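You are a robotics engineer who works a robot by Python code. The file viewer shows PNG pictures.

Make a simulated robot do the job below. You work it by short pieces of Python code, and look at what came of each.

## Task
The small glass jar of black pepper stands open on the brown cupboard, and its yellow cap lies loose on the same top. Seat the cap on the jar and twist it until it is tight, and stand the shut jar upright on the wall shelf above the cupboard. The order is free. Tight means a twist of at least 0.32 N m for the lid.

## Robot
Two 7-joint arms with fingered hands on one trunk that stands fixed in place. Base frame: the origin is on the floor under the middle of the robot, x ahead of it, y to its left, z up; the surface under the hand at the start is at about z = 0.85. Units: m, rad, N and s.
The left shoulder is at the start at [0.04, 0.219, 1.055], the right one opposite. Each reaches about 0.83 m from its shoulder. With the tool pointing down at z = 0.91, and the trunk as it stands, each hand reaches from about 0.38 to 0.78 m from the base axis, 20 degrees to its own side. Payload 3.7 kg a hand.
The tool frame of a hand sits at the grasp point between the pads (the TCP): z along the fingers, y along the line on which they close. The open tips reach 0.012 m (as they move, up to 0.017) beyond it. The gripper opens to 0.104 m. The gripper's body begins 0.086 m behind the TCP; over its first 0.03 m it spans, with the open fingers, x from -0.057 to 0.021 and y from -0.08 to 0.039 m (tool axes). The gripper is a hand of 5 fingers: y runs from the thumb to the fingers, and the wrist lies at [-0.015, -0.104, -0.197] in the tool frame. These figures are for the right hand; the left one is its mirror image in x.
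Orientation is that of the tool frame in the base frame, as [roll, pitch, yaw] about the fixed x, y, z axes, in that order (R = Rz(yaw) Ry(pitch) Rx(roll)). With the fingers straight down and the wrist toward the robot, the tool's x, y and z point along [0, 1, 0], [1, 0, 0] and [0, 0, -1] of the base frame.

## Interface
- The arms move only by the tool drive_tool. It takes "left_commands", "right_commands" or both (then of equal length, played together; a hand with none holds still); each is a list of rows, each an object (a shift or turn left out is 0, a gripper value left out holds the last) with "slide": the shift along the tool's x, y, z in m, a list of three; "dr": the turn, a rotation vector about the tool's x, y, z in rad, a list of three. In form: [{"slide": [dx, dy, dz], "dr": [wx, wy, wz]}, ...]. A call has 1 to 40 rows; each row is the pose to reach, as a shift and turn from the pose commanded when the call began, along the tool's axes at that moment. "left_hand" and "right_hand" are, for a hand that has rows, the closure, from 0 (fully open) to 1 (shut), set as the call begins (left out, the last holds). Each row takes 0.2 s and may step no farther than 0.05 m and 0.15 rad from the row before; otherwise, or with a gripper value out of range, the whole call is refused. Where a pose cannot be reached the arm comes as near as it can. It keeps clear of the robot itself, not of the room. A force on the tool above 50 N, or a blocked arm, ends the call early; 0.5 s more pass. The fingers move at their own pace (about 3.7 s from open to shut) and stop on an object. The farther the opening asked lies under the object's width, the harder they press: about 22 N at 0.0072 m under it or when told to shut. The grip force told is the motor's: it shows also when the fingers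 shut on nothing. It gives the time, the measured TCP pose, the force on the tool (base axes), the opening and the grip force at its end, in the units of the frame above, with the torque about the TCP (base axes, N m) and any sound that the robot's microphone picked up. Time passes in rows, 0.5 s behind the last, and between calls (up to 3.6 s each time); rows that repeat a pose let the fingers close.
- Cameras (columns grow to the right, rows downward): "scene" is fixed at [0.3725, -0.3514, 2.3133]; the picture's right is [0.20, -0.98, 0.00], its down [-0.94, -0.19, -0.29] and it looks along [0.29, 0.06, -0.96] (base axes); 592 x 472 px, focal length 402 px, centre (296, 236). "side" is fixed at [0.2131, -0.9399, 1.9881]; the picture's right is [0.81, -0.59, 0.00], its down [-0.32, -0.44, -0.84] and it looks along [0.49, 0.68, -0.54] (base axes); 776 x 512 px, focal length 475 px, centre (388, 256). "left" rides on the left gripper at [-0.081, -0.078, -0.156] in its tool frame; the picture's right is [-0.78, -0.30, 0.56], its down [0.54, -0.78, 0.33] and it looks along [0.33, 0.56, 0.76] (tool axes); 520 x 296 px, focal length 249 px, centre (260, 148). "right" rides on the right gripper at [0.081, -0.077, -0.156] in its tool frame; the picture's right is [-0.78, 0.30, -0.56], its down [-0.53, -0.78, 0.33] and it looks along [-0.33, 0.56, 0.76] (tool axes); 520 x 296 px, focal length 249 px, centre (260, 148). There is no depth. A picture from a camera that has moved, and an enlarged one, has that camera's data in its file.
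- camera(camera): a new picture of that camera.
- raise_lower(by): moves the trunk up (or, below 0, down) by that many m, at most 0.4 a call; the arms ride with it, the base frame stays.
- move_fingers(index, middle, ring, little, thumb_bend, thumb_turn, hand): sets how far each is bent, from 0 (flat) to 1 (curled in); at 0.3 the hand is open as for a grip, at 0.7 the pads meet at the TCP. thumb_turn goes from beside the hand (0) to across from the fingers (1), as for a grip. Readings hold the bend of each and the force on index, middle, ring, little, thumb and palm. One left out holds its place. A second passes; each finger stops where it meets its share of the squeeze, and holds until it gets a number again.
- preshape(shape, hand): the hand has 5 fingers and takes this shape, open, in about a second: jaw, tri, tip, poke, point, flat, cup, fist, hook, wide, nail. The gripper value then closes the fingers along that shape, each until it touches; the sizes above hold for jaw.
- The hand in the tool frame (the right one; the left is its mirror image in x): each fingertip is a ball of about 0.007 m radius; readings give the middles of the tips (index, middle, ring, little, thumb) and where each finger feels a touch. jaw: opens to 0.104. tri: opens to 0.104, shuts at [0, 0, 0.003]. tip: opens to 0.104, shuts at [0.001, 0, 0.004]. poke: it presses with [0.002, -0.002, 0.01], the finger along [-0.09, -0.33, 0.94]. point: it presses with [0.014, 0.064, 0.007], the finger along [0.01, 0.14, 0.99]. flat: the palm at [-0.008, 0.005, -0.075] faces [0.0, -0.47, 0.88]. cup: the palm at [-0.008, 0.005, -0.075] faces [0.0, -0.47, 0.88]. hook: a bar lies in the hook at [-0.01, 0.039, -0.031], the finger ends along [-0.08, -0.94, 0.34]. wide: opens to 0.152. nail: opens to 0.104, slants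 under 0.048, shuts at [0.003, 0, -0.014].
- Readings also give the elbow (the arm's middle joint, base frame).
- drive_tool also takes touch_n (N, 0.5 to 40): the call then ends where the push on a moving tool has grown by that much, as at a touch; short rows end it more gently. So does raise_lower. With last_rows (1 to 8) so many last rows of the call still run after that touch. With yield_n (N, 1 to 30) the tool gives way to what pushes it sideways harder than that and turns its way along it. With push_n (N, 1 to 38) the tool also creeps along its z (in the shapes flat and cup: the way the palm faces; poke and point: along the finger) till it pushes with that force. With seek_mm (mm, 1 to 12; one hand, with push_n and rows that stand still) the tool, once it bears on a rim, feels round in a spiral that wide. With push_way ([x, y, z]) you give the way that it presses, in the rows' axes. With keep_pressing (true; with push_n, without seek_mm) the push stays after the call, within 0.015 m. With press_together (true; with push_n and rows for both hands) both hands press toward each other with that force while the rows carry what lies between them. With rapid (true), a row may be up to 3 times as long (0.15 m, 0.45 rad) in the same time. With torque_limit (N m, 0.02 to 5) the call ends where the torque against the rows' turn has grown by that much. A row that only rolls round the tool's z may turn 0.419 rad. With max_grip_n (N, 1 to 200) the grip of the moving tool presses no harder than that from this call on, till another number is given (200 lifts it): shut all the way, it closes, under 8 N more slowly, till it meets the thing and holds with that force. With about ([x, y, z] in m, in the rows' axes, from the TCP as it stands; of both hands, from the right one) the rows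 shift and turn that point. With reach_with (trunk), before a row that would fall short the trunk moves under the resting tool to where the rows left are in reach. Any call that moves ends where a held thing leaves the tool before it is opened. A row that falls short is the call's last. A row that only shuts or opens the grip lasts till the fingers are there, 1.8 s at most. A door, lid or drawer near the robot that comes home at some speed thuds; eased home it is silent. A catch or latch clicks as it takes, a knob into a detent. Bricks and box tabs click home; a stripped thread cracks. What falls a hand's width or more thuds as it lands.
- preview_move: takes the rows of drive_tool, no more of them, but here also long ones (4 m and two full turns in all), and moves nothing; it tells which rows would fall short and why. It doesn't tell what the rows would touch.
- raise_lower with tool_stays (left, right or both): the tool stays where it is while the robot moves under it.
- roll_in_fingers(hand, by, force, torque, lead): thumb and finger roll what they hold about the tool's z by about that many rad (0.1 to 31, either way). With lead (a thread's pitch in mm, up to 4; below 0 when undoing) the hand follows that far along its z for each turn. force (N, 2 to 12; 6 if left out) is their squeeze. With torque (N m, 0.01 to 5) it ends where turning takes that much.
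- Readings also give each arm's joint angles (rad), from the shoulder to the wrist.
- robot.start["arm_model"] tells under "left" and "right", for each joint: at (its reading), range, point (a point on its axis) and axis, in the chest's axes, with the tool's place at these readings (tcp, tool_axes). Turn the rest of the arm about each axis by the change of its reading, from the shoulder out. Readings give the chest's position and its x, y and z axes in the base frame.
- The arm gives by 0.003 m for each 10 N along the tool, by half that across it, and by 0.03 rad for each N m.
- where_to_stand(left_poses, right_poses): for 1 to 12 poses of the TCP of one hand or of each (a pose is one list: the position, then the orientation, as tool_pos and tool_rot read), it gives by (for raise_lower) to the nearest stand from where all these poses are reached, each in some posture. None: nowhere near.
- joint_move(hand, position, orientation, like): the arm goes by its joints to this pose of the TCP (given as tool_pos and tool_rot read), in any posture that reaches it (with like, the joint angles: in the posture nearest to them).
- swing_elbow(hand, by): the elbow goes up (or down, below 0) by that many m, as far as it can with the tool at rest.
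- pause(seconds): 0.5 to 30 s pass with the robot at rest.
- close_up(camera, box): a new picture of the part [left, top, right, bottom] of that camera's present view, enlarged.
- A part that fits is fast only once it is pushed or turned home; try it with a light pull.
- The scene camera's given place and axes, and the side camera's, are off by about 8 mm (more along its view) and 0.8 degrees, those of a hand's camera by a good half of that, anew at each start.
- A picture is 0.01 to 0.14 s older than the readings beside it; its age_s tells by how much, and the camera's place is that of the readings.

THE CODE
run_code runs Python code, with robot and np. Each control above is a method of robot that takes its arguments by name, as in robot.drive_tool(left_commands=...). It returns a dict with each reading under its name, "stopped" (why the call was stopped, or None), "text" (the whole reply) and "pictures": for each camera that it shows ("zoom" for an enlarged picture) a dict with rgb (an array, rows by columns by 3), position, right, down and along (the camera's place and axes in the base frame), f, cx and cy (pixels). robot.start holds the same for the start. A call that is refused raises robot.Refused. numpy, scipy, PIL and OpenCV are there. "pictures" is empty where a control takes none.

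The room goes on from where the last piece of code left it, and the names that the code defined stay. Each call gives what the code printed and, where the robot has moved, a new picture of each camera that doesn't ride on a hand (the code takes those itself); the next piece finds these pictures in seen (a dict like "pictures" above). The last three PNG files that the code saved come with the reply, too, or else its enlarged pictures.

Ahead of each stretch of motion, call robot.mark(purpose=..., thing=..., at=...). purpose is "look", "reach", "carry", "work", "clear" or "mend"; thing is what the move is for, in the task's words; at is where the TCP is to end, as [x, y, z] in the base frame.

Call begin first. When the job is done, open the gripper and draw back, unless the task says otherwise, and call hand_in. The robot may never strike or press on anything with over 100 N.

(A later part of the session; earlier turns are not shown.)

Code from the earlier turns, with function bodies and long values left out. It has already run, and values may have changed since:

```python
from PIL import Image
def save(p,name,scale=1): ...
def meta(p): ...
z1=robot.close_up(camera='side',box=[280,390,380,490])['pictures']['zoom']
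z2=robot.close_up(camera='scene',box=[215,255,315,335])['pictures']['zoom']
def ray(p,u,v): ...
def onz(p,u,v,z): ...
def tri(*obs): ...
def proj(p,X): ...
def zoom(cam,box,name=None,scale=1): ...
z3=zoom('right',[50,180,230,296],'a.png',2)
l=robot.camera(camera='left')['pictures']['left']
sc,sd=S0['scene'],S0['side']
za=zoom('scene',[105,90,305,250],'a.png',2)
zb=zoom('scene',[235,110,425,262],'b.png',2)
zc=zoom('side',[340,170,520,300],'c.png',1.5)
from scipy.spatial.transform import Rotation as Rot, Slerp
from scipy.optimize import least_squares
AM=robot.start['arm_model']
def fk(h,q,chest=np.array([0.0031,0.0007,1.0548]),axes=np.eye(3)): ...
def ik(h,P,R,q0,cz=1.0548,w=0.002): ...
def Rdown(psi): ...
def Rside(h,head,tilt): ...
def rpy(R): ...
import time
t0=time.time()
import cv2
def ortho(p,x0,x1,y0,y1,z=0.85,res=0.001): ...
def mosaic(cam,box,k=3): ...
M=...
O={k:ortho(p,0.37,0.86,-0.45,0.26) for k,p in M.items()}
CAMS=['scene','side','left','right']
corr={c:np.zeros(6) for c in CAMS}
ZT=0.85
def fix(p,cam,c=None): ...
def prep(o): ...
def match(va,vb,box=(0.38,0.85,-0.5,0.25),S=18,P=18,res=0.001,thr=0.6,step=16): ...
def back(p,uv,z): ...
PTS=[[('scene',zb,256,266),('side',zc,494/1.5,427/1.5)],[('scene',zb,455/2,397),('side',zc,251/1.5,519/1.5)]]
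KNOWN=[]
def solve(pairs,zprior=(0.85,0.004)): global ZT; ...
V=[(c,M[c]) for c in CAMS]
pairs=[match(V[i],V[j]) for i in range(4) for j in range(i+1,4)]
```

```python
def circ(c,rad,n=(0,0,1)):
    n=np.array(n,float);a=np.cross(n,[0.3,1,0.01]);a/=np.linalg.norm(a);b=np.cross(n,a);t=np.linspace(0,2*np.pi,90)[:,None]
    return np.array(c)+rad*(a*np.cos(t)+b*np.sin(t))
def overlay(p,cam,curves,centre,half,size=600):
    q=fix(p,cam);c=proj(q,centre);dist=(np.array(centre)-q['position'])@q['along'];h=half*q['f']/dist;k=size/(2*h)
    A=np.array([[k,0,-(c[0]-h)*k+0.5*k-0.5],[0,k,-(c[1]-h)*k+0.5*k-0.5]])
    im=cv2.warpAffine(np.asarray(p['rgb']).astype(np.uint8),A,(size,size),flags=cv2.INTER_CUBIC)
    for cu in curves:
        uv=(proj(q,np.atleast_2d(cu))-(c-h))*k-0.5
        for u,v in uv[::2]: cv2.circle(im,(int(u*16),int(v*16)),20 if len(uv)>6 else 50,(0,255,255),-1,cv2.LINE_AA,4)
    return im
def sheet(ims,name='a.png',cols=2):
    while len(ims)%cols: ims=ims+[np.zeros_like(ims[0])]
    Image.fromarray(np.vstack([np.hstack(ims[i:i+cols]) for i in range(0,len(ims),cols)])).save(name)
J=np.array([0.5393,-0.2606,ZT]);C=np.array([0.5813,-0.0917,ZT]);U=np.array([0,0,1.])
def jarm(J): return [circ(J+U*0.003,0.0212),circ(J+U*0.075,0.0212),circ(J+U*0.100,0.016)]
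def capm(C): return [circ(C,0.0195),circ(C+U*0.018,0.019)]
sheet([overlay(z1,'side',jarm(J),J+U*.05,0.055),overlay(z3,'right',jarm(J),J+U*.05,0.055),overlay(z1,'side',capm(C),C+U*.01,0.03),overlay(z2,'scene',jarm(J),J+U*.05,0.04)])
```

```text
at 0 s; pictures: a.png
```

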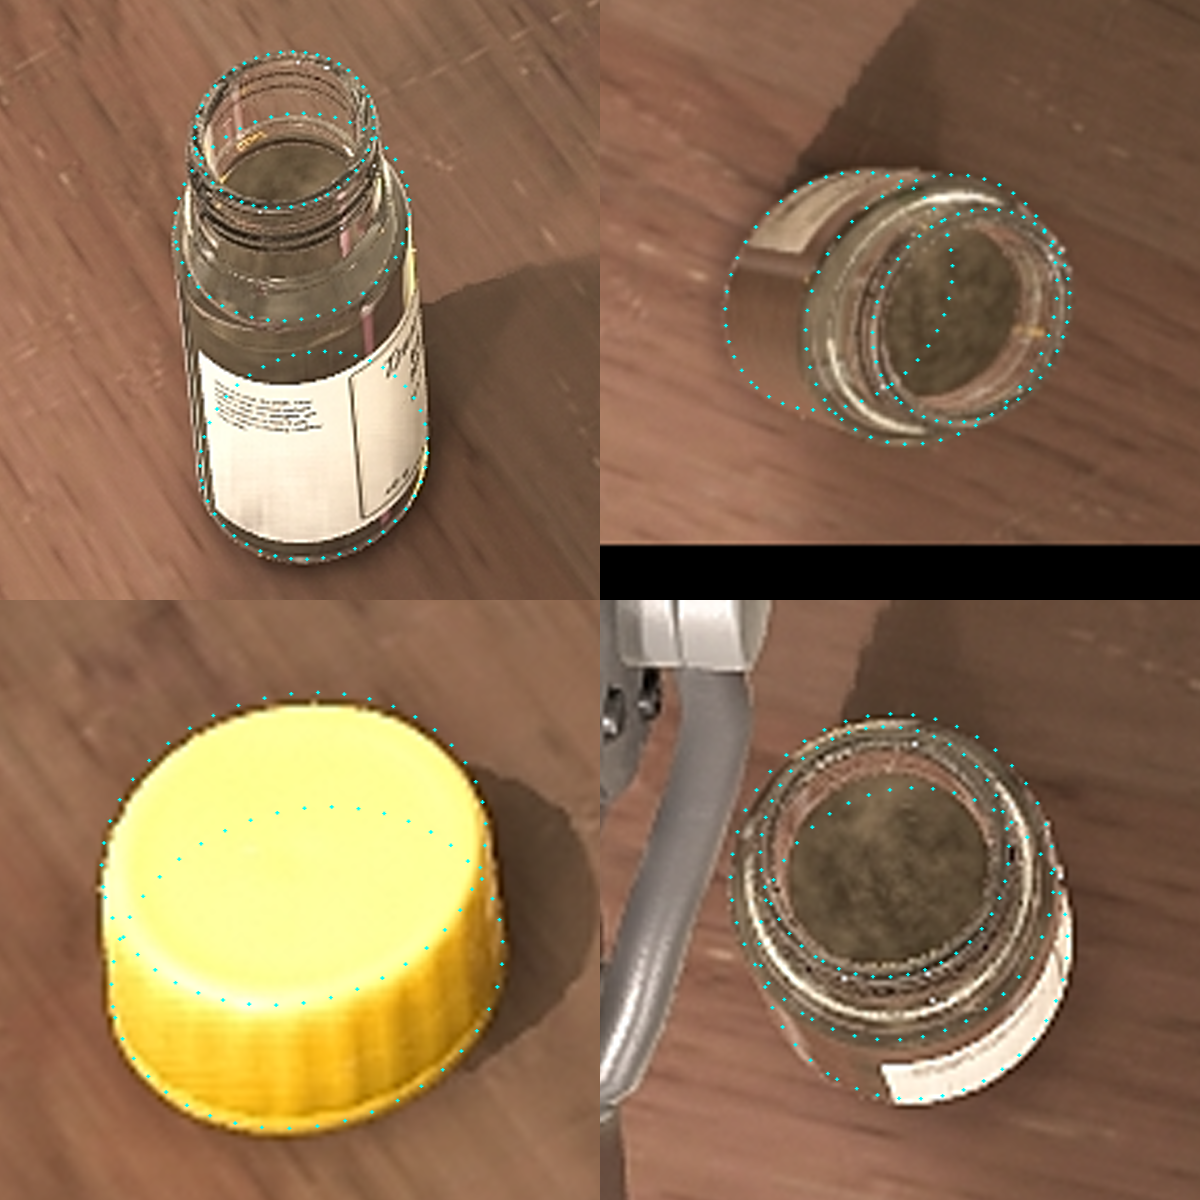

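```python
last=robot.start
def pose(h,r=None):
    r=r or last;return np.array(r[h+'_tool_pos']),Rot.from_euler('xyz',r[h+'_tool_rot']).as_matrix()
def rows(h,poses):
    P0,R0=pose(h)
    return [{'slide':(R0.T@(np.array(P)-P0)).tolist(),'dr':Rot.from_matrix(R0.T@R).as_rotvec().tolist()} for P,R in poses]
def fwd(head): return np.array([np.cos(np.radians(head)),np.sin(np.radians(head)),0])
RL=Rside('left',-65,12);PL=J-0.006*fwd(-65)+U*0.055
Rp=[(C+U*0.10,Rdown(55)),(C+U*0.02,Rdown(55)),(J+U*0.16,Rdown(130)),(J+U*0.11,Rdown(140))]+[(J+U*0.105,Rdown(a)) for a in range(120,-161,-20)]
Lp=[(PL-0.3*fwd(-65)+U*0.1,RL)]*2+[(PL-0.07*fwd(-65)+U*0.01,RL)]+[(PL,RL)]*(len(Rp)-3)
print(robot.preview_move(left_commands=rows('left',Lp),right_commands=rows('right',Rp))['text'])
for spot,head in [((0.665,0.04),-55),((0.675,0.04),-65),((0.68,0.04),-55),((0.66,-0.125),-30),((0.66,-0.125),-45)]:
    R=Rside('left',head,12);P=np.r_[spot,1.511+0.055+0.015]-0.006*fwd(head)
    q,e,pts=ik('left',P,R,np.array([1.9,0.2,-0.5,0.8,0.5,-0.5,0.]),1.2338,w=1e-4)
    print(spot,head,round(e,4),q,robot.where_to_stand(left_poses=[np.r_[P,rpy(R)].tolist()])['text'])
```

```text
left hand would fall short: row 1, 2, 3 (row 1: joint 4 at its end (1 is at the shoulder); short by 0.062 m and 0.244 rad; another posture of the arm reaches the last pose; with reach_with the robot looks for a place from which the rows are in reach)
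right hand would fall short: row 3, 4, 19 (row 3: joint 5, 6 at its end (1 is at the shoulder); short by 0.009 m and 0.052 rad; the last pose is in reach with the trunk moved by 0.05 m; with reach_with the robot looks for a place from which the rows are in reach)
left fingertips at the last pose, as now bent (base frame): [[0.589, -0.234, 0.911], [0.589, -0.231, 0.894], [0.587, -0.224, 0.878], [0.575, -0.205, 0.868], [0.482, -0.281, 0.905]]
right fingertips at the last pose, as now bent (base frame): [[0.486, -0.286, 0.953], [0.479, -0.27, 0.952], [0.473, -0.254, 0.956], [0.47, -0.239, 0.975], [0.594, -0.24, 0.954]]
(0.665, 0.04) -55 0.0 [ 1.8708 -0.0629 -0.1778  0.8846  0.3306 -1.3205  1.5039] by: None
(0.675, 0.04) -65 0.0 [ 1.9387 -0.0068 -0.1974  0.6735  0.6071 -1.2024  1.3151] by: None
(0.68, 0.04) -55 0.0 [ 1.9066 -0.0574 -0.2047  0.7771  0.3629 -1.2468  1.4909] by: None
(0.66, -0.125) -30 0.0198 [ 2.3149 -0.4014 -1.5708  0.2963  1.0065 -1.1158  2.33  ] by: None
(0.66, -0.125) -45 0.0021 [ 2.3033 -0.4014 -1.4201  0.1343  1.1678 -0.9486  1.9925] by: None
at 0 s; pictures: scene, side
```

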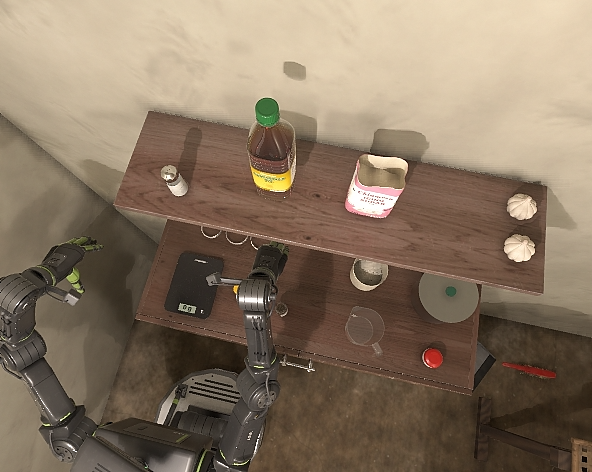

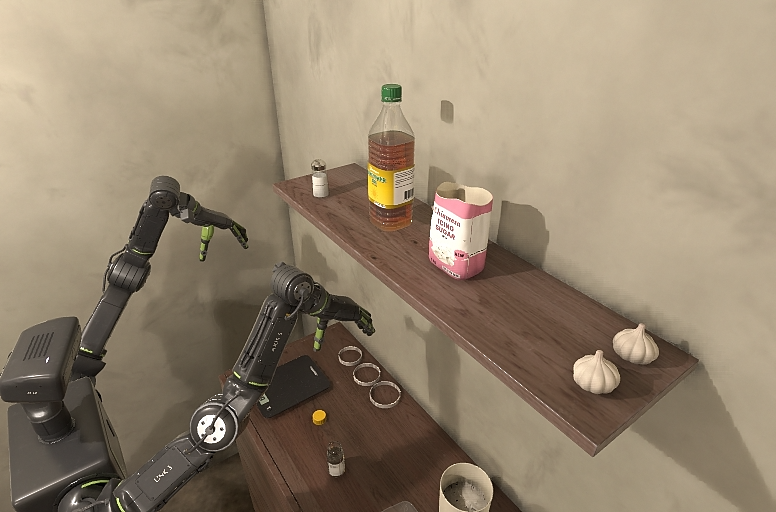

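```python
def wts(h,spot,head,tilt,z=1.511+0.055+0.012):
    R=Rside(h,head,tilt);P=np.r_[spot,z]-0.006*fwd(head)
    W=P+R@np.array([0.015 if h=='left' else -0.015,-0.104,-0.197])
    d=np.linalg.norm(W-[0.04,0.219 if h=='left' else -0.219,1.234])
    o=robot.where_to_stand(**{h+'_poses':[np.r_[P,rpy(R)].tolist()]})
    print(h,spot,head,tilt,round(z,3),'wrist dist',round(d,3),o['text'])
t0=time.time()
for z in (1.45,1.5,1.53,1.56): wts('left',(0.665,0.04),-55,12,z)
for head in (-55,-40): wts('left',(0.665,0.04),head,0)
wts('left',(0.655,0.04),-45,8)
for tilt in (0,12):
  for spot,head in [((0.665,-0.325),15),((0.665,-0.325),25),((0.665,-0.125),30),((0.655,-0.24),25)]: wts('right',spot,head,tilt)
print(time.time()-t0)
```

```text
left (0.665, 0.04) -55 12 1.45 wrist dist 0.494 by: 0.1
left (0.665, 0.04) -55 12 1.5 wrist dist 0.52 by: 0.1
left (0.665, 0.04) -55 12 1.53 wrist dist 0.538 by: None
left (0.665, 0.04) -55 12 1.56 wrist dist 0.556 by: None
code10:10: UserWarning: Gimbal lock detected. Setting third angle to zero since it is not possible to uniquely determine all angles.
  for head in (-55,-40): wts('left',(0.665,0.04),head,0)
left (0.665, 0.04) -55 0 1.578 wrist dist 0.541 by: None
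left (0.665, 0.04) -40 0 1.578 wrist dist 0.536 by: None
left (0.655, 0.04) -45 8 1.578 wrist dist 0.545 by: None
code10:13: UserWarning: Gimbal lock detected. Setting third angle to zero since it is not possible to uniquely determine all angles.
  for spot,head in [((0.665,-0.325),15),((0.665,-0.325),25),((0.665,-0.125),30),((0.655,-0.24),25)]: wts('right',spot,head,tilt)
right (0.665, -0.325) 15 0 1.578 wrist dist 0.523 by: 0.1
right (0.665, -0.325) 25 0 1.578 wrist dist 0.525 by: 0.1
right (0.665, -0.125) 30 0 1.578 wrist dist 0.522 by: 0.1
right (0.655, -0.24) 25 0 1.578 wrist dist 0.508 by: 0.1
right (0.665, -0.325) 15 12 1.578 wrist dist 0.55 by: None
right (0.665, -0.325) 25 12 1.578 wrist dist 0.552 by: None
right (0.665, -0.125) 30 12 1.578 wrist dist 0.55 by: None
right (0.655, -0.24) 25 12 1.578 wrist dist 0.537 by: None
1.6931726932525635
at 0 s; pictures: scene, side
```

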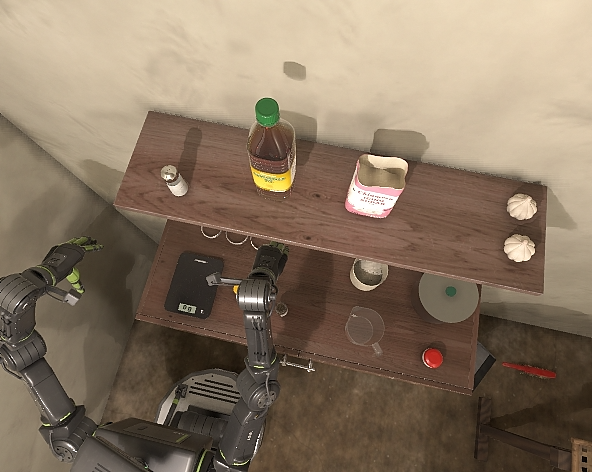

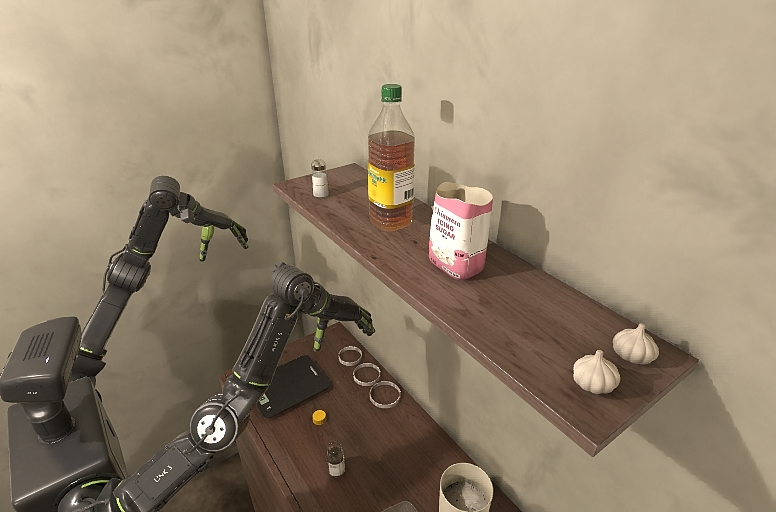

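```python
for dz in (0.10,0.175):
    D=U*dz
    Rp=[(C+U*0.10-D,Rdown(55)),(C+U*0.02-D,Rdown(55)),(J+U*0.16-D,Rdown(130)),(J+U*0.11-D,Rdown(160))]+[(J+U*0.105-D,Rdown(a)) for a in range(140,-181,-20)]
    Lp=[(np.array([0.48,0.04,0.99])-D,RL)]*2+[(PL-0.07*fwd(-65)+U*0.01-D,RL)]+[(PL-D,RL)]*(len(Rp)-3)
    print(dz,robot.preview_move(left_commands=rows('left',Lp),right_commands=rows('right',Rp))['text'].split('left fingertips')[0])
D=U*0.175;RS=Rside('left',-60,12);PS=np.array([0.678,0.04,1.566])-0.006*fwd(-60)
Lp=[(np.array([0.48,0.04,0.99])-D,RL),(PL-D,RL),(PL-D+U*0.1,RL),(np.array([0.52,-0.02,1.35])-D,RS),(np.array([0.53,0.07,1.585])-D,RS),(PS+U*0.02-D,RS),(PS-D,RS),(PS-0.1*fwd(-60)-D+U*0.01,RS)]
print(robot.preview_move(left_commands=rows('left',Lp))['text'])
q=np.array(robot.start['right_joint angles'])
for P,psi in [(C+U*0.3,10),(C+U*0.2,30),(C+U*0.02,55),(J+U*.15,90),(J+U*.15,120)]+[(J+U*.105,a) for a in range(150,-161,-30)]:
    q,e,pts=ik('right',P,Rdown(psi),q,1.23);print(psi,round(e,3),q.round(2),pts[3],pts[5])
```

```text
0.1 right hand would fall short: row 21 (row 21: joint 3, 6, 7 at its end (1 is at the shoulder); short by 0.003 m and 0.297 rad; another posture of the arm reaches the last pose; with reach_with the robot looks for a place from which the rows are in reach)

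0.175 right hand would fall short: row 21 (row 21: joint 3, 7 at its end (1 is at the shoulder); short by 0.001 m and 0.279 rad; another posture of the arm reaches the last pose; with reach_with the robot looks for a place from which the rows are in reach)

every row is in reach
left fingertips at the last pose, as now bent (base frame): [[0.675, 0.157, 1.406], [0.675, 0.16, 1.39], [0.672, 0.167, 1.374], [0.659, 0.184, 1.363], [0.573, 0.101, 1.401]]
10 0.0 [ 1.37  0.38 -0.87  1.54  0.85 -1.7   0.67] [ 0.338  -0.3216  1.1843] [ 0.481  -0.1245  1.3481]
30 0.0 [ 1.16  0.47 -0.88  1.56  0.95 -1.41  0.31] [ 0.3118 -0.3479  1.1261] [ 0.4982 -0.1568  1.2481]
55 0.0 [ 0.9   0.42 -0.91  1.24  1.15 -1.06 -0.44] [ 0.2804 -0.3339  1.0563] [ 0.5335 -0.1858  1.0681]
90 0.0 [ 1.08  0.68 -0.7   1.14  1.61 -1.68 -1.23] [ 0.2734 -0.4074  1.1241] [ 0.5542 -0.3651  1.198 ]
120 0.0 [ 1.25  0.51 -0.82  0.79  1.59 -1.97 -1.79] [ 0.3148 -0.3604  1.1539] [ 0.6045 -0.3437  1.198 ]
150 0.0 [ 1.41  0.31 -1.39  0.38  1.77 -2.01 -2.49] [ 0.3452 -0.2979  1.1845] [ 0.637  -0.2999  1.1531]
120 0.0 [ 1.33  0.56 -1.27  0.75  1.92 -1.76 -1.89] [ 0.3129 -0.3712  1.1692] [ 0.6046 -0.3437  1.153 ]
90 0.0 [ 1.24  0.78 -1.22  1.11  1.94 -1.4  -1.34] [ 0.268  -0.4293  1.1593] [ 0.5543 -0.3652  1.153 ]
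60 0.0 [ 1.18  0.95 -1.23  1.43  1.76 -1.04 -0.72] [ 0.2273 -0.4666  1.1612] [ 0.5    -0.3586  1.153 ]
30 0.0 [ 1.12  1.02 -1.21  1.69  1.27 -0.93  0.12] [ 0.2067 -0.48    1.1582] [ 0.4563 -0.3258  1.1531]
0 0.0 [ 1.07  0.97 -1.16  1.82  0.82 -1.18  0.88] [ 0.2151 -0.4699  1.1437] [ 0.4348 -0.2755  1.1531]
-30 0.0 [ 1.07  0.82 -1.16  1.81  0.62 -1.57  1.39] [ 0.246  -0.4388  1.1281] [ 0.4413 -0.2212  1.153 ]
-60 0.0 [ 1.09  0.64 -1.13  1.66  0.56 -1.92  1.78] [ 0.2795 -0.3938  1.1148] [ 0.4741 -0.1775  1.153 ]
-90 0.0 [ 1.34  0.53 -1.45  1.39  0.92 -2.01  2.33] [ 0.3169 -0.3631  1.1677] [ 0.5244 -0.1561  1.153 ]
-120 0.0 [ 1.47  0.4  -1.67  1.06  1.31 -2.01  2.72] [ 0.3388 -0.325   1.2002] [ 0.5787 -0.1626  1.153 ]
-150 0.001 [ 1.52  0.28 -1.82  0.69  1.66 -2.01  3.  ] [ 0.3503 -0.288   1.2092] [ 0.623  -0.1955  1.1529]
at 0 s; pictures: scene, side
```

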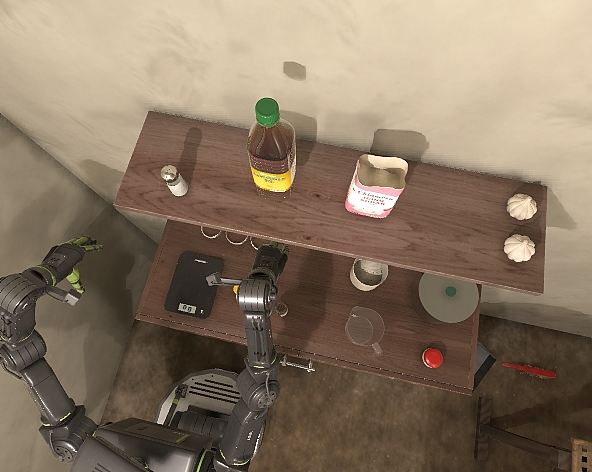

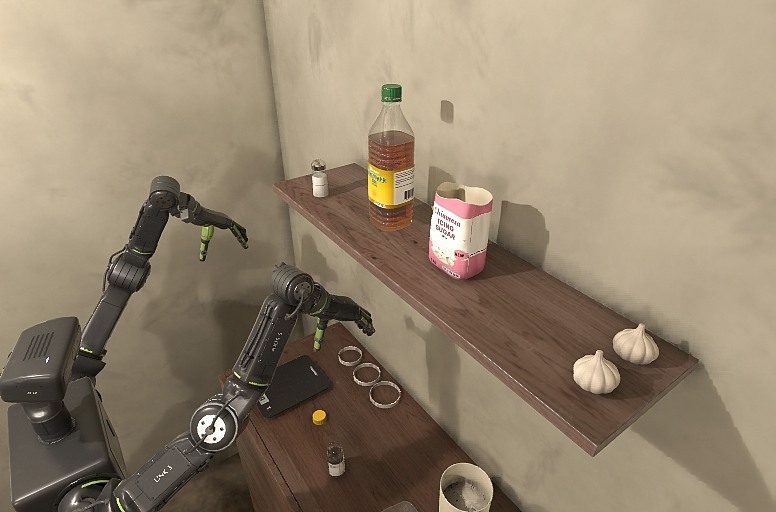

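```python
def show(r,hs=('left','right')):
    global last
    last=r
    print('t',r.get('time'),'stopped:',r['stopped'],'| chest',r.get('chest position'))
    known=('time','left_','right_','chest','trunk')
    ex=[s for s in r['text'].split('\n') if s.strip() and not s.startswith(known)]
    if ex: print(ex)
    for h in hs:
        print(h,{k[len(h)+1:]:v for k,v in r.items() if k.startswith(h+'_')})
    return r
robot.mark(purpose='reach',thing='yellow cap and pepper jar',at=(C+U*0.02).tolist())
show(robot.raise_lower(by=0.175,tool_stays='both'))
if last['stopped'] is None:
    robot.preshape(shape='tri',hand='right')
    show(robot.preshape(shape='tri',hand='left'))
zoom('side',[270,255,400,360],'a.png');zoom('right',[200,80,460,296],'b.png',2)
```

```text
t 3.0 stopped: None | chest [0.0047, 0.0003, 1.2263]
left {'tool_pos': [0.4919, 0.2205, 1.2944], 'tool_rot': [-3.141, 0.002, 1.573], 'wrist_force': [0.5, 0.2, -0.4], 'torque': [-0.01, -0.02, -0.03], 'grip_width': 0.1035, 'finger_force': 0.0, 'shape': 'jaw', 'bend': [0.3, 0.3, 0.3, 0.3, 0.3, 0.97], 'finger forces': [0.0, 0.0, 0.1, 0.0, 0.0, 0.0], 'fingertips': [[-0.0059, 0.0579, 0.0025], [0.0107, 0.0581, 0.004], [0.0283, 0.0606, -0.0004], [0.0436, 0.0574, -0.0191], [0.0003, -0.0594, 0.0025]], 'joint angles': [1.868, 0.773, -1.052, 1.693, 1.347, -1.859, 0.826], 'elbow': [0.2676, 0.4284, 1.3067]}
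right {'tool_pos': [0.5979, -0.2202, 1.2521], 'tool_rot': [-3.138, 0.0, 1.568], 'wrist_force': [0.0, 0.0, -0.6], 'torque': [0.02, -0.01, 0.0], 'grip_width': 0.1038, 'finger_force': 0.1, 'shape': 'jaw', 'bend': [0.3, 0.3, 0.3, 0.3, 0.3, 0.97], 'finger forces': [0.1, 0.1, 0.1, 0.0, 0.0, 0.1], 'fingertips': [[0.0065, 0.0576, 0.0031], [-0.0114, 0.0595, 0.0039], [-0.028, 0.0589, -0.0002], [-0.0432, 0.0574, -0.0189], [0.0008, -0.0595, 0.0028]], 'joint angles': [1.585, 0.51, -0.759, 1.344, 0.913, -1.836, 0.517], 'elbow': [0.323, -0.363, 1.2442]}
t 4.8 stopped: None | chest [0.0046, 0.0003, 1.2263]
left {'tool_pos': [0.4909, 0.2188, 1.296], 'tool_rot': [-3.141, 0.002, 1.573], 'wrist_force': [0.0, -0.3, -0.7], 'torque': [-0.04, 0.03, -0.03], 'grip_width': 0.102, 'finger_force': 0.1, 'shape': 'tri', 'bend': [0.31, 0.3, 0.93, 0.92, 0.3, 0.97], 'finger forces': [0.1, 0.0, 0.1, 0.0, 0.0, 0.0], 'fingertips': [[-0.0091, 0.0579, 0.0026], [0.0092, 0.0593, 0.0037], [0.0255, -0.0066, -0.0525], [0.0362, -0.0094, -0.0551], [0.0003, -0.0594, 0.0025]], 'joint angles': [1.869, 0.771, -1.052, 1.691, 1.347, -1.861, 0.824], 'elbow': [0.2676, 0.4284, 1.3067]}
right {'tool_pos': [0.5976, -0.2183, 1.2524], 'tool_rot': [-3.138, 0.0, 1.57], 'wrist_force': [-1.1, 0.2, -0.4], 'torque': [0.01, 0.03, -0.01], 'grip_width': 0.102, 'finger_force': 0.1, 'shape': 'tri', 'bend': [0.31, 0.3, 0.95, 0.96, 0.3, 0.97], 'finger forces': [0.1, 0.1, 0.0, 0.0, 0.0, 0.0], 'fingertips': [[0.009, 0.0581, 0.0034], [-0.0085, 0.0588, 0.0039], [-0.0247, -0.0068, -0.055], [-0.0368, -0.008, -0.0615], [-0.0003, -0.0605, 0.0029]], 'joint angles': [1.587, 0.508, -0.759, 1.342, 0.915, -1.836, 0.517], 'elbow': [0.3275, -0.3586, 1.2455]}
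at 5 s; pictures: scene, side, a.png, b.png
```

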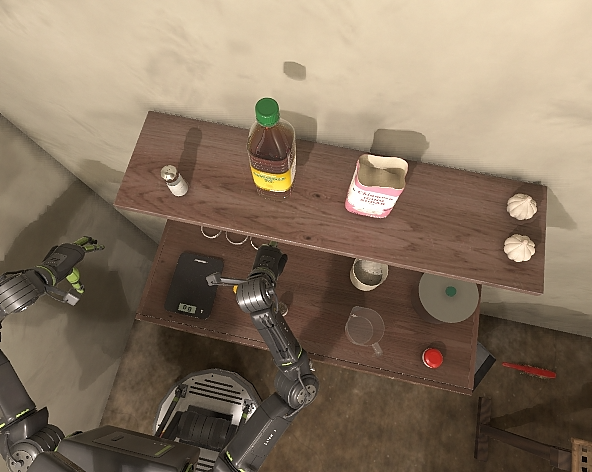

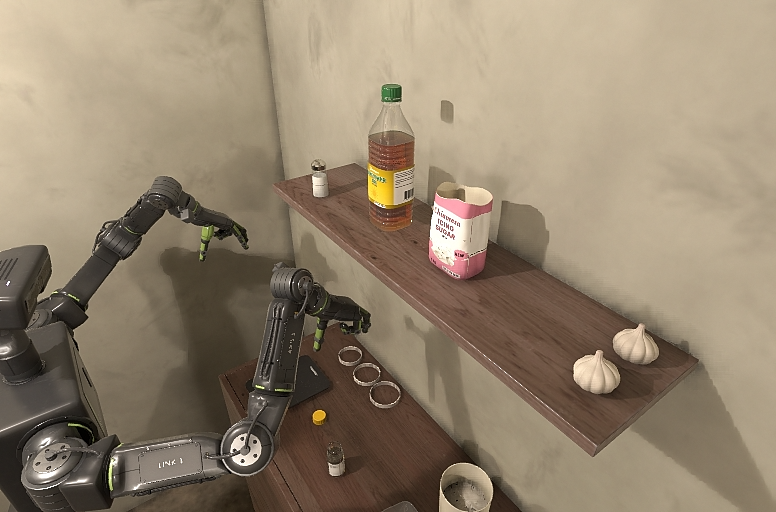

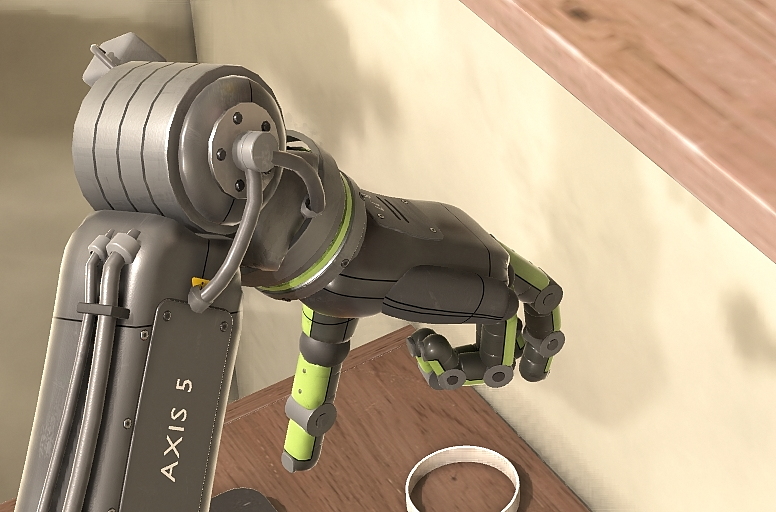

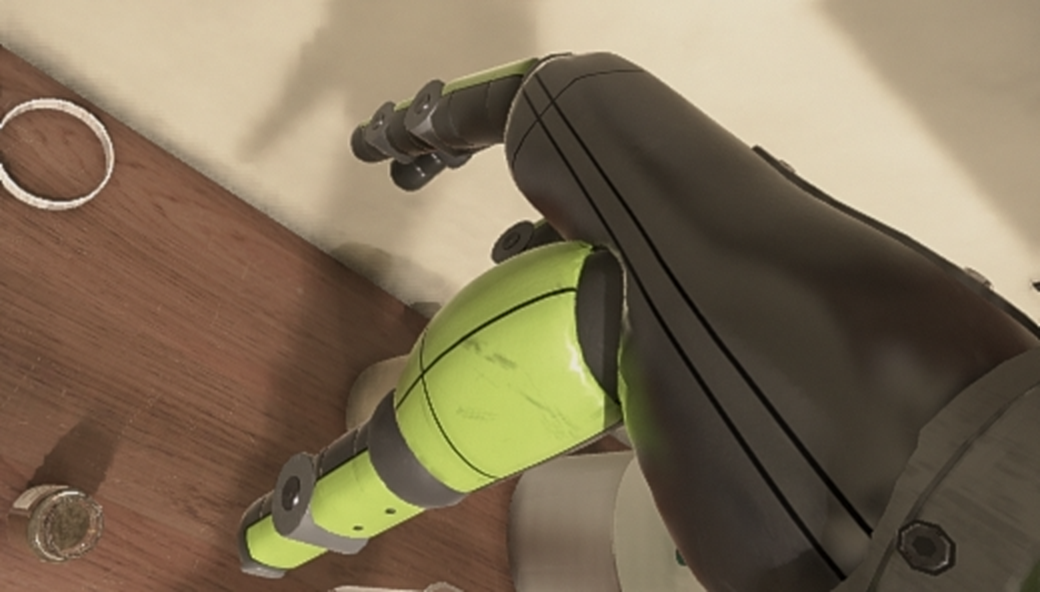

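```python
from scipy.interpolate import PchipInterpolator
def ease(n,a=0.2):
    t=(np.arange(n)+.5)/n;v=np.minimum(1,np.minimum(t,1-t)/a);return np.cumsum(v)/v.sum()
def path(h,wps,n,ts=None):
    wps=[pose(h)]+list(wps);ts=np.r_[0,ts] if ts is not None else np.linspace(0,1,len(wps))
    s=np.clip(ease(n),0,1)
    P=PchipInterpolator(ts,np.array([w[0] for w in wps]))(s);R=Slerp(ts,Rot.from_matrix([w[1] for w in wps]))(s).as_matrix()
    out=list(zip(P,R));al=[wps[0]]+out
    print(h,'max step',round(max(np.linalg.norm(a[0]-b[0]) for a,b in zip(al,al[1:])),3),round(max(Rot.from_matrix(a[1].T@b[1]).magnitude() for a,b in zip(al,al[1:])),3))
    return out
n=22
rr=rows('right',path('right',[(C+U*0.13+[0,-0.008,0],Rdown(50)),(C+U*0.05,Rdown(55))],n,[0.75,1]))
lr=rows('left',path('left',[(np.array([0.48,0.04,0.99]),RL)],n))
pv=robot.preview_move(left_commands=lr,right_commands=rr)['text'];print(pv)
if pv.startswith('every'):
    robot.mark(purpose='reach',thing='yellow cap',at=(C+U*0.02).tolist())
    show(robot.drive_tool(left_commands=lr,right_commands=rr,left_hand=0.27,right_hand=0.42))
    r2=mosaic('right',[0,0,515,290],3);l2=mosaic('left',[0,0,515,290],3);save(r2,'a.png',0.8);save(l2,'b.png',0.8)
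```

```text
right max step 0.025 0.066
left max step 0.02 0.08
every row is in reach
left fingertips at the last pose, as now bent (base frame): [[0.534, 0.061, 0.999], [0.533, 0.064, 0.981], [0.449, 0.09, 0.977], [0.445, 0.093, 0.967], [0.426, 0.014, 0.99]]
right fingertips at the last pose, as now bent (base frame): [[0.607, -0.04, 0.9], [0.622, -0.049, 0.899], [0.597, -0.113, 0.958], [0.606, -0.12, 0.964], [0.546, -0.142, 0.901]]
t 10.3 stopped: None | chest [0.0021, 0.0004, 1.2292]
["left joints allow a turn about the tool's z of: [5.585, -2.269]", "right joints allow a turn about the tool's z of: [2.618, -0.873]"]
left {'tool_pos': [0.4798, 0.0407, 0.9892], 'tool_rot': [-3.132, 1.361, 2.015], 'wrist_force': [-1.4, -0.3, -0.8], 'torque': [0.03, -0.01, -0.02], 'grip_width': 0.0751, 'finger_force': 0.0, 'shape': 'tri', 'bend': [0.41, 0.41, 0.95, 0.96, 0.42, 0.99], 'finger forces': [0.0, 0.0, 0.0, 0.1, 0.0, 0.0], 'fingertips': [[-0.009, 0.0451, 0.0031], [0.009, 0.0443, 0.004], [0.0247, -0.007, -0.0548], [0.0362, -0.0079, -0.062], [-0.0001, -0.0458, 0.0035]], 'joint angles': [0.316, 0.707, -0.88, 2.105, -0.367, -0.597, 2.512], 'elbow': [0.1297, 0.4129, 0.9967]}
right {'tool_pos': [0.5816, -0.0932, 0.9027], 'tool_rot': [3.141, -0.002, 2.53], 'wrist_force': [0.3, 0.1, 0.4], 'torque': [-0.04, -0.01, 0.01], 'grip_width': 0.0594, 'finger_force': 0.1, 'shape': 'tri', 'bend': [0.47, 0.47, 0.95, 0.96, 0.47, 1.0], 'finger forces': [0.0, 0.0, 0.0, 0.1, 0.1, 0.1], 'fingertips': [[0.0088, 0.0367, 0.0038], [-0.0098, 0.0364, 0.0038], [-0.0229, -0.0077, -0.0551], [-0.037, -0.0079, -0.0615], [0.0006, -0.0379, 0.0028]], 'joint angles': [0.92, 0.429, -0.853, 1.309, 1.127, -1.147, -0.393], 'elbow': [0.2844, -0.3386, 1.0634]}
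at 10 s; pictures: scene, side, a.png, b.png
```

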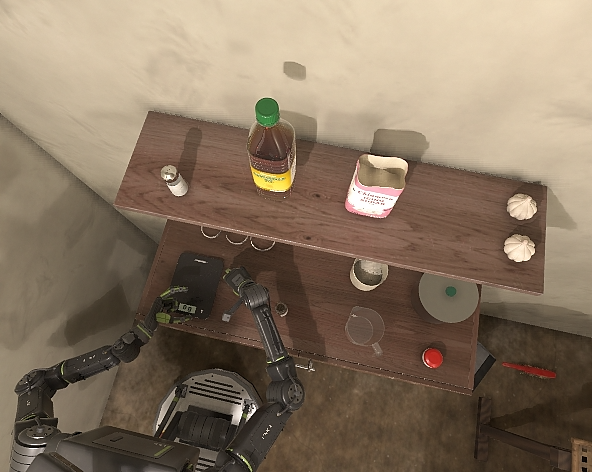

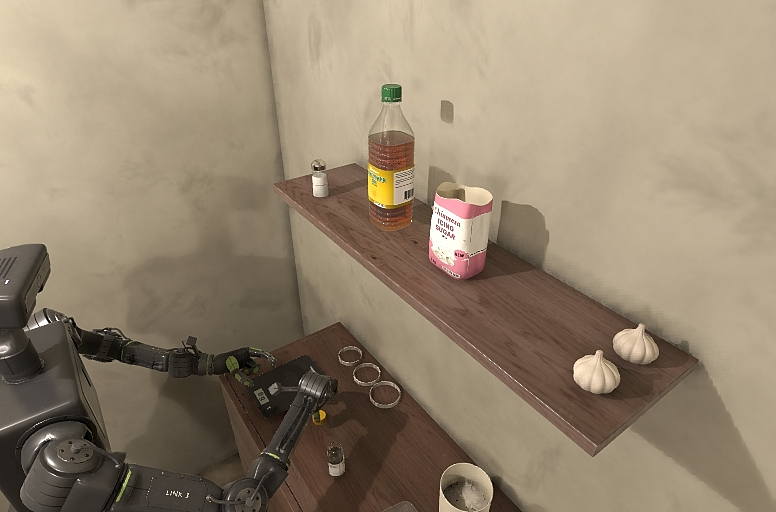

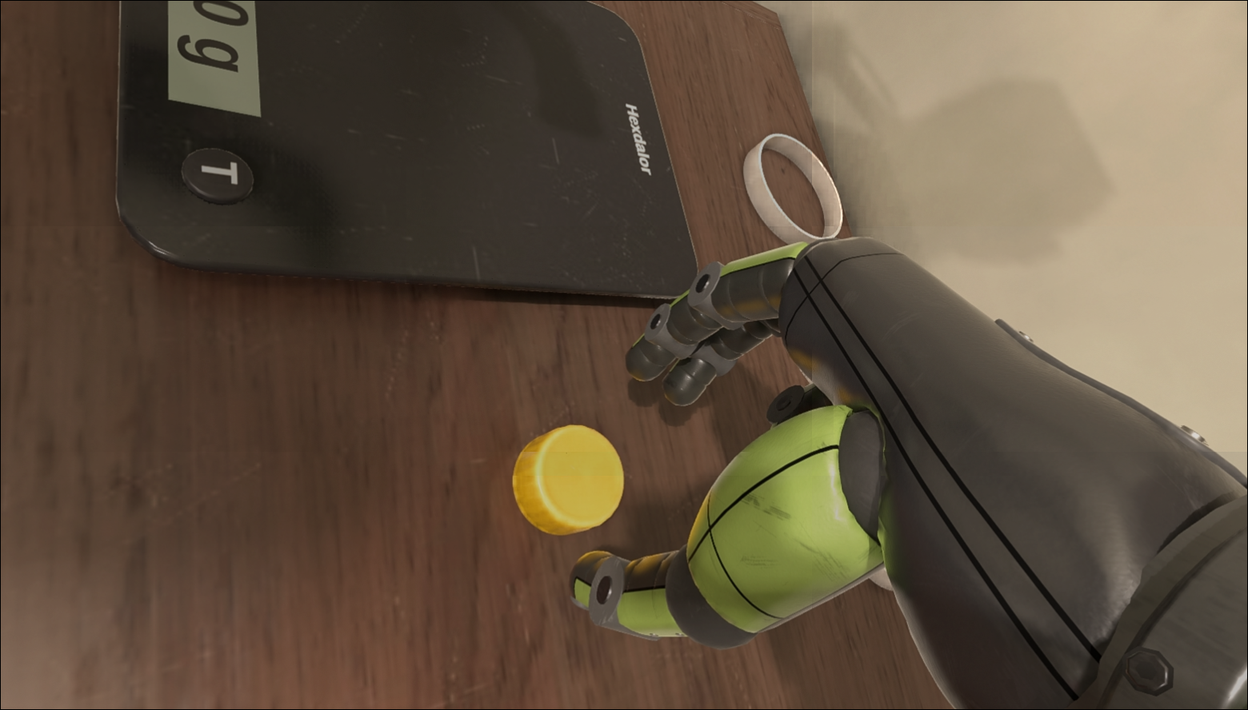

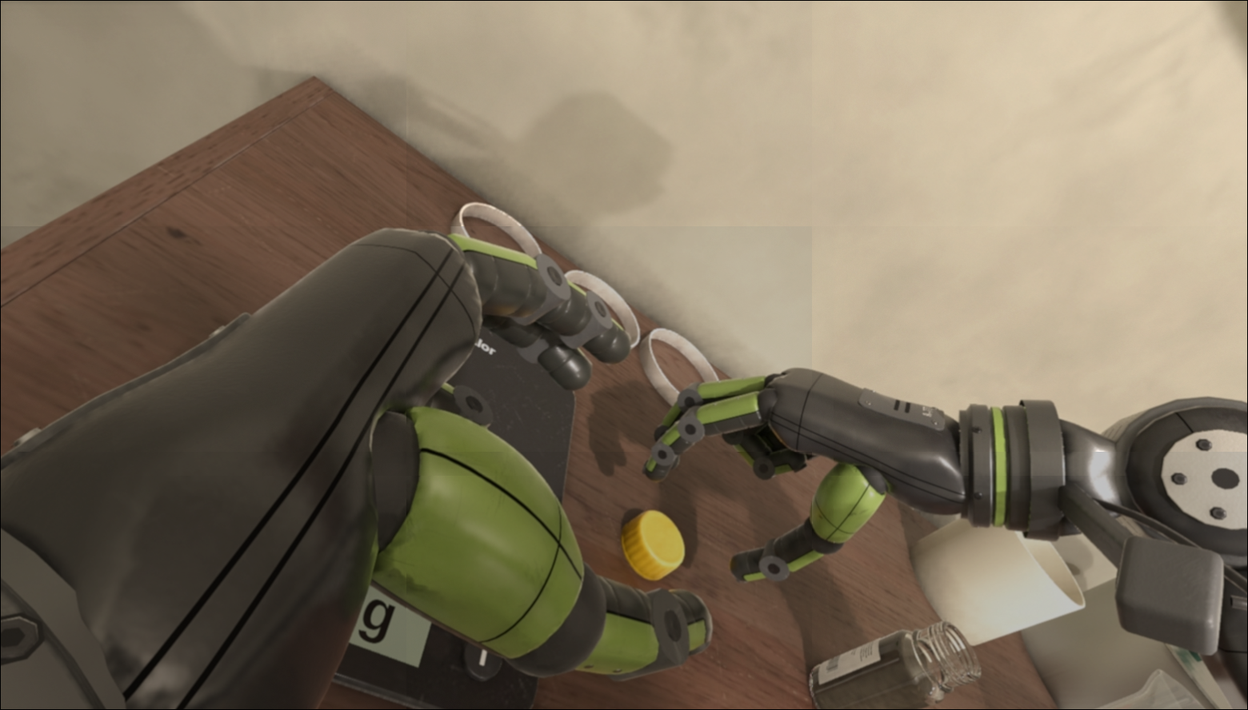

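```python
r_hover=last
V2=[('right',r2),('left',l2)]
pairs+= [match(a,b,S=10) for a in V2 for b in V]
def tips(h,r=None):
    r=r or last;P,R=pose(h,r);return P+np.array(r[h+'_fingertips'])@R.T
solve(pairs)
def capmask(p):
    f=np.asarray(p['rgb']).astype(float);return (f[...,0]>110)&(f[...,1]>0.55*f[...,0])&(f[...,2]<0.45*f[...,0])
C_=tri((fix(z1,'side'),334,128.5),(fix(z3,'right'),214/2,151/2),(fix(r2,'right'),579/.8,476.5/.8));print(C_)
J_=tri((fix(z1,'side'),411,286),(fix(z2,'scene'),390,305),(fix(z3,'right'),660/2,472/2),(fix(l2,'left'),962/.8,652/.8));print(J_)
C=np.r_[C_[0][:2],ZT];J=np.r_[J_[0][:2],ZT]
def balls(h,p,cam,r=None): return [circ(t,0.007,(t-fix(p,cam)['position'])/np.linalg.norm(t-fix(p,cam)['position'])) for t in tips(h,r)[[0,1,4]]]
sheet([overlay(r2,'right',capm(C)+balls('right',r2,'right'),C+U*.03,0.06),overlay(l2,'left',capm(C)+balls('right',l2,'left'),C+U*.03,0.06),overlay(l2,'left',jarm(J),J+U*.05,0.08),overlay(l2,'left',balls('left',l2,'left'),pose('left')[0],0.07)])
```

```text
scene side 226 median mm 0.13
scene left 117 median mm 0.16
scene right 38 median mm 0.1
side left 103 median mm 0.15
side right 337 median mm 0.12
left right 84 median mm 0.16
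right scene 42 median mm 0.24
right side 60 median mm 0.34
right left 34 median mm 0.26
right right 31 median mm 0.36
left scene 69 median mm 0.19
left side 62 median mm 0.23
left left 65 median mm 0.18
left right 58 median mm 0.26
{'scene': array([ 0.0018, -0.006 ,  0.0091,  0.0048, -0.0084, -0.0114]), 'side': array([-0.0009, -0.0008,  0.0019,  0.0005, -0.0034, -0.0052]), 'left': array([0.001 , 0.0015, 0.0048, 0.0035, 0.0012, 0.002 ]), 'right': array([-0.0045, -0.    , -0.0046, -0.0039, -0.0069,  0.0002])} 0.8496846774492054
(array([ 0.5798, -0.0894,  0.8669]), [0.0008, 0.0003, 0.0008])
(array([ 0.5382, -0.2576,  0.9495]), [0.0015, 0.0015, 0.0005, 0.0018])
at 10 s; pictures: a.png
```

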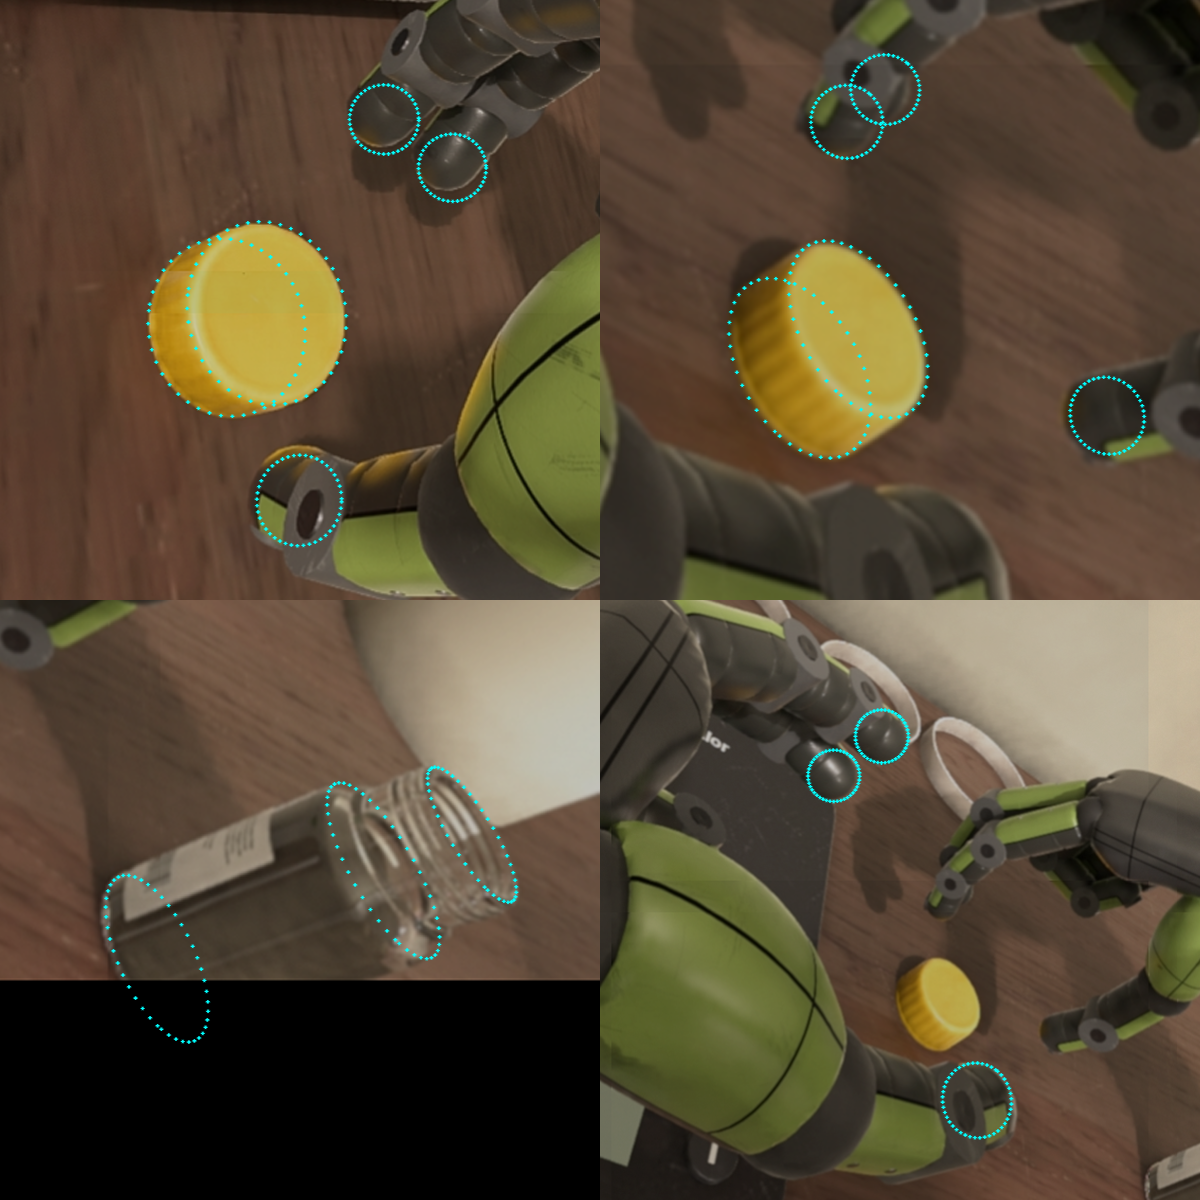

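```python
G=np.array([0.580,-0.0903,0.8638])
robot.mark(purpose='reach',thing='yellow cap',at=G.tolist())
show(robot.drive_tool(right_commands=rows('right',path('right',[(G+U*0.015,Rdown(55)),(G,Rdown(55))],6,[0.55,1])),touch_n=5),['right'])
if last['stopped'] is None and np.linalg.norm(pose('right')[0]-G)<0.0025:
    show(robot.drive_tool(right_commands=[{}],right_hand=1.0),['right'])
r3=zoom('right',[200,130,370,280]);l3=zoom('left',[210,170,340,270])
sheet([overlay(r3,'right',capm(C)+balls('right',r3,'right'),C+U*.01,0.045),overlay(l3,'left',capm(C)+balls('right',l3,'left'),C+U*.01,0.045)])
```

```text
right max step 0.01 0.001
t 12.3 stopped: None | chest [0.0021, 0.0004, 1.2292]
["right joints allow a turn about the tool's z of: [2.618, -0.873]"]
right {'tool_pos': [0.5781, -0.089, 0.8636], 'tool_rot': [3.137, 0.005, 2.531], 'wrist_force': [-0.5, 0.5, -0.7], 'torque': [0.01, -0.01, 0.05], 'grip_width': 0.0594, 'finger_force': 0.0, 'shape': 'tri', 'bend': [0.47, 0.47, 0.95, 0.96, 0.47, 1.0], 'finger forces': [0.0, 0.1, 0.1, 0.1, 0.0, 0.0], 'fingertips': [[0.0088, 0.0367, 0.0038], [-0.0098, 0.0364, 0.0038], [-0.0229, -0.0077, -0.0551], [-0.037, -0.0079, -0.0615], [0.0006, -0.0379, 0.0028]], 'joint angles': [0.866, 0.407, -0.866, 1.255, 1.105, -1.068, -0.442], 'elbow': [0.2728, -0.3306, 1.047]}
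t 14.2 stopped: None | chest [0.002, 0.0004, 1.2292]
["right joints allow a turn about the tool's z of: [2.618, -0.873]"]
right {'tool_pos': [0.5783, -0.0892, 0.8637], 'tool_rot': [3.137, 0.005, 2.531], 'wrist_force': [0.6, 0.1, 0.1], 'mean force': [0.17, 0.0, -0.01], 'torque': [0.01, 0.02, 0.01], 'grip_width': 0.0285, 'finger_force': 21.9, 'shape': 'tri', 'bend': [0.59, 0.59, 0.98, 0.99, 0.57, 1.0], 'finger forces': [9.9, 11.0, 0.0, 0.0, 20.0, 0.1], 'fingertips': [[0.0087, 0.0212, 0.0041], [-0.0084, 0.0219, 0.004], [-0.0251, -0.0071, -0.0598], [-0.0362, -0.0064, -0.0657], [0.0004, -0.0248, 0.0032]], 'touch': [[0.0077, 0.0173, 0.0036], [-0.006, 0.0178, 0.0038], None, None, [0.0011, -0.0206, 0.0022]], 'joint angles': [0.866, 0.407, -0.866, 1.255, 1.105, -1.068, -0.442], 'elbow': [0.2728, -0.3306, 1.047]}
at 14 s; pictures: scene, side, a.png
```

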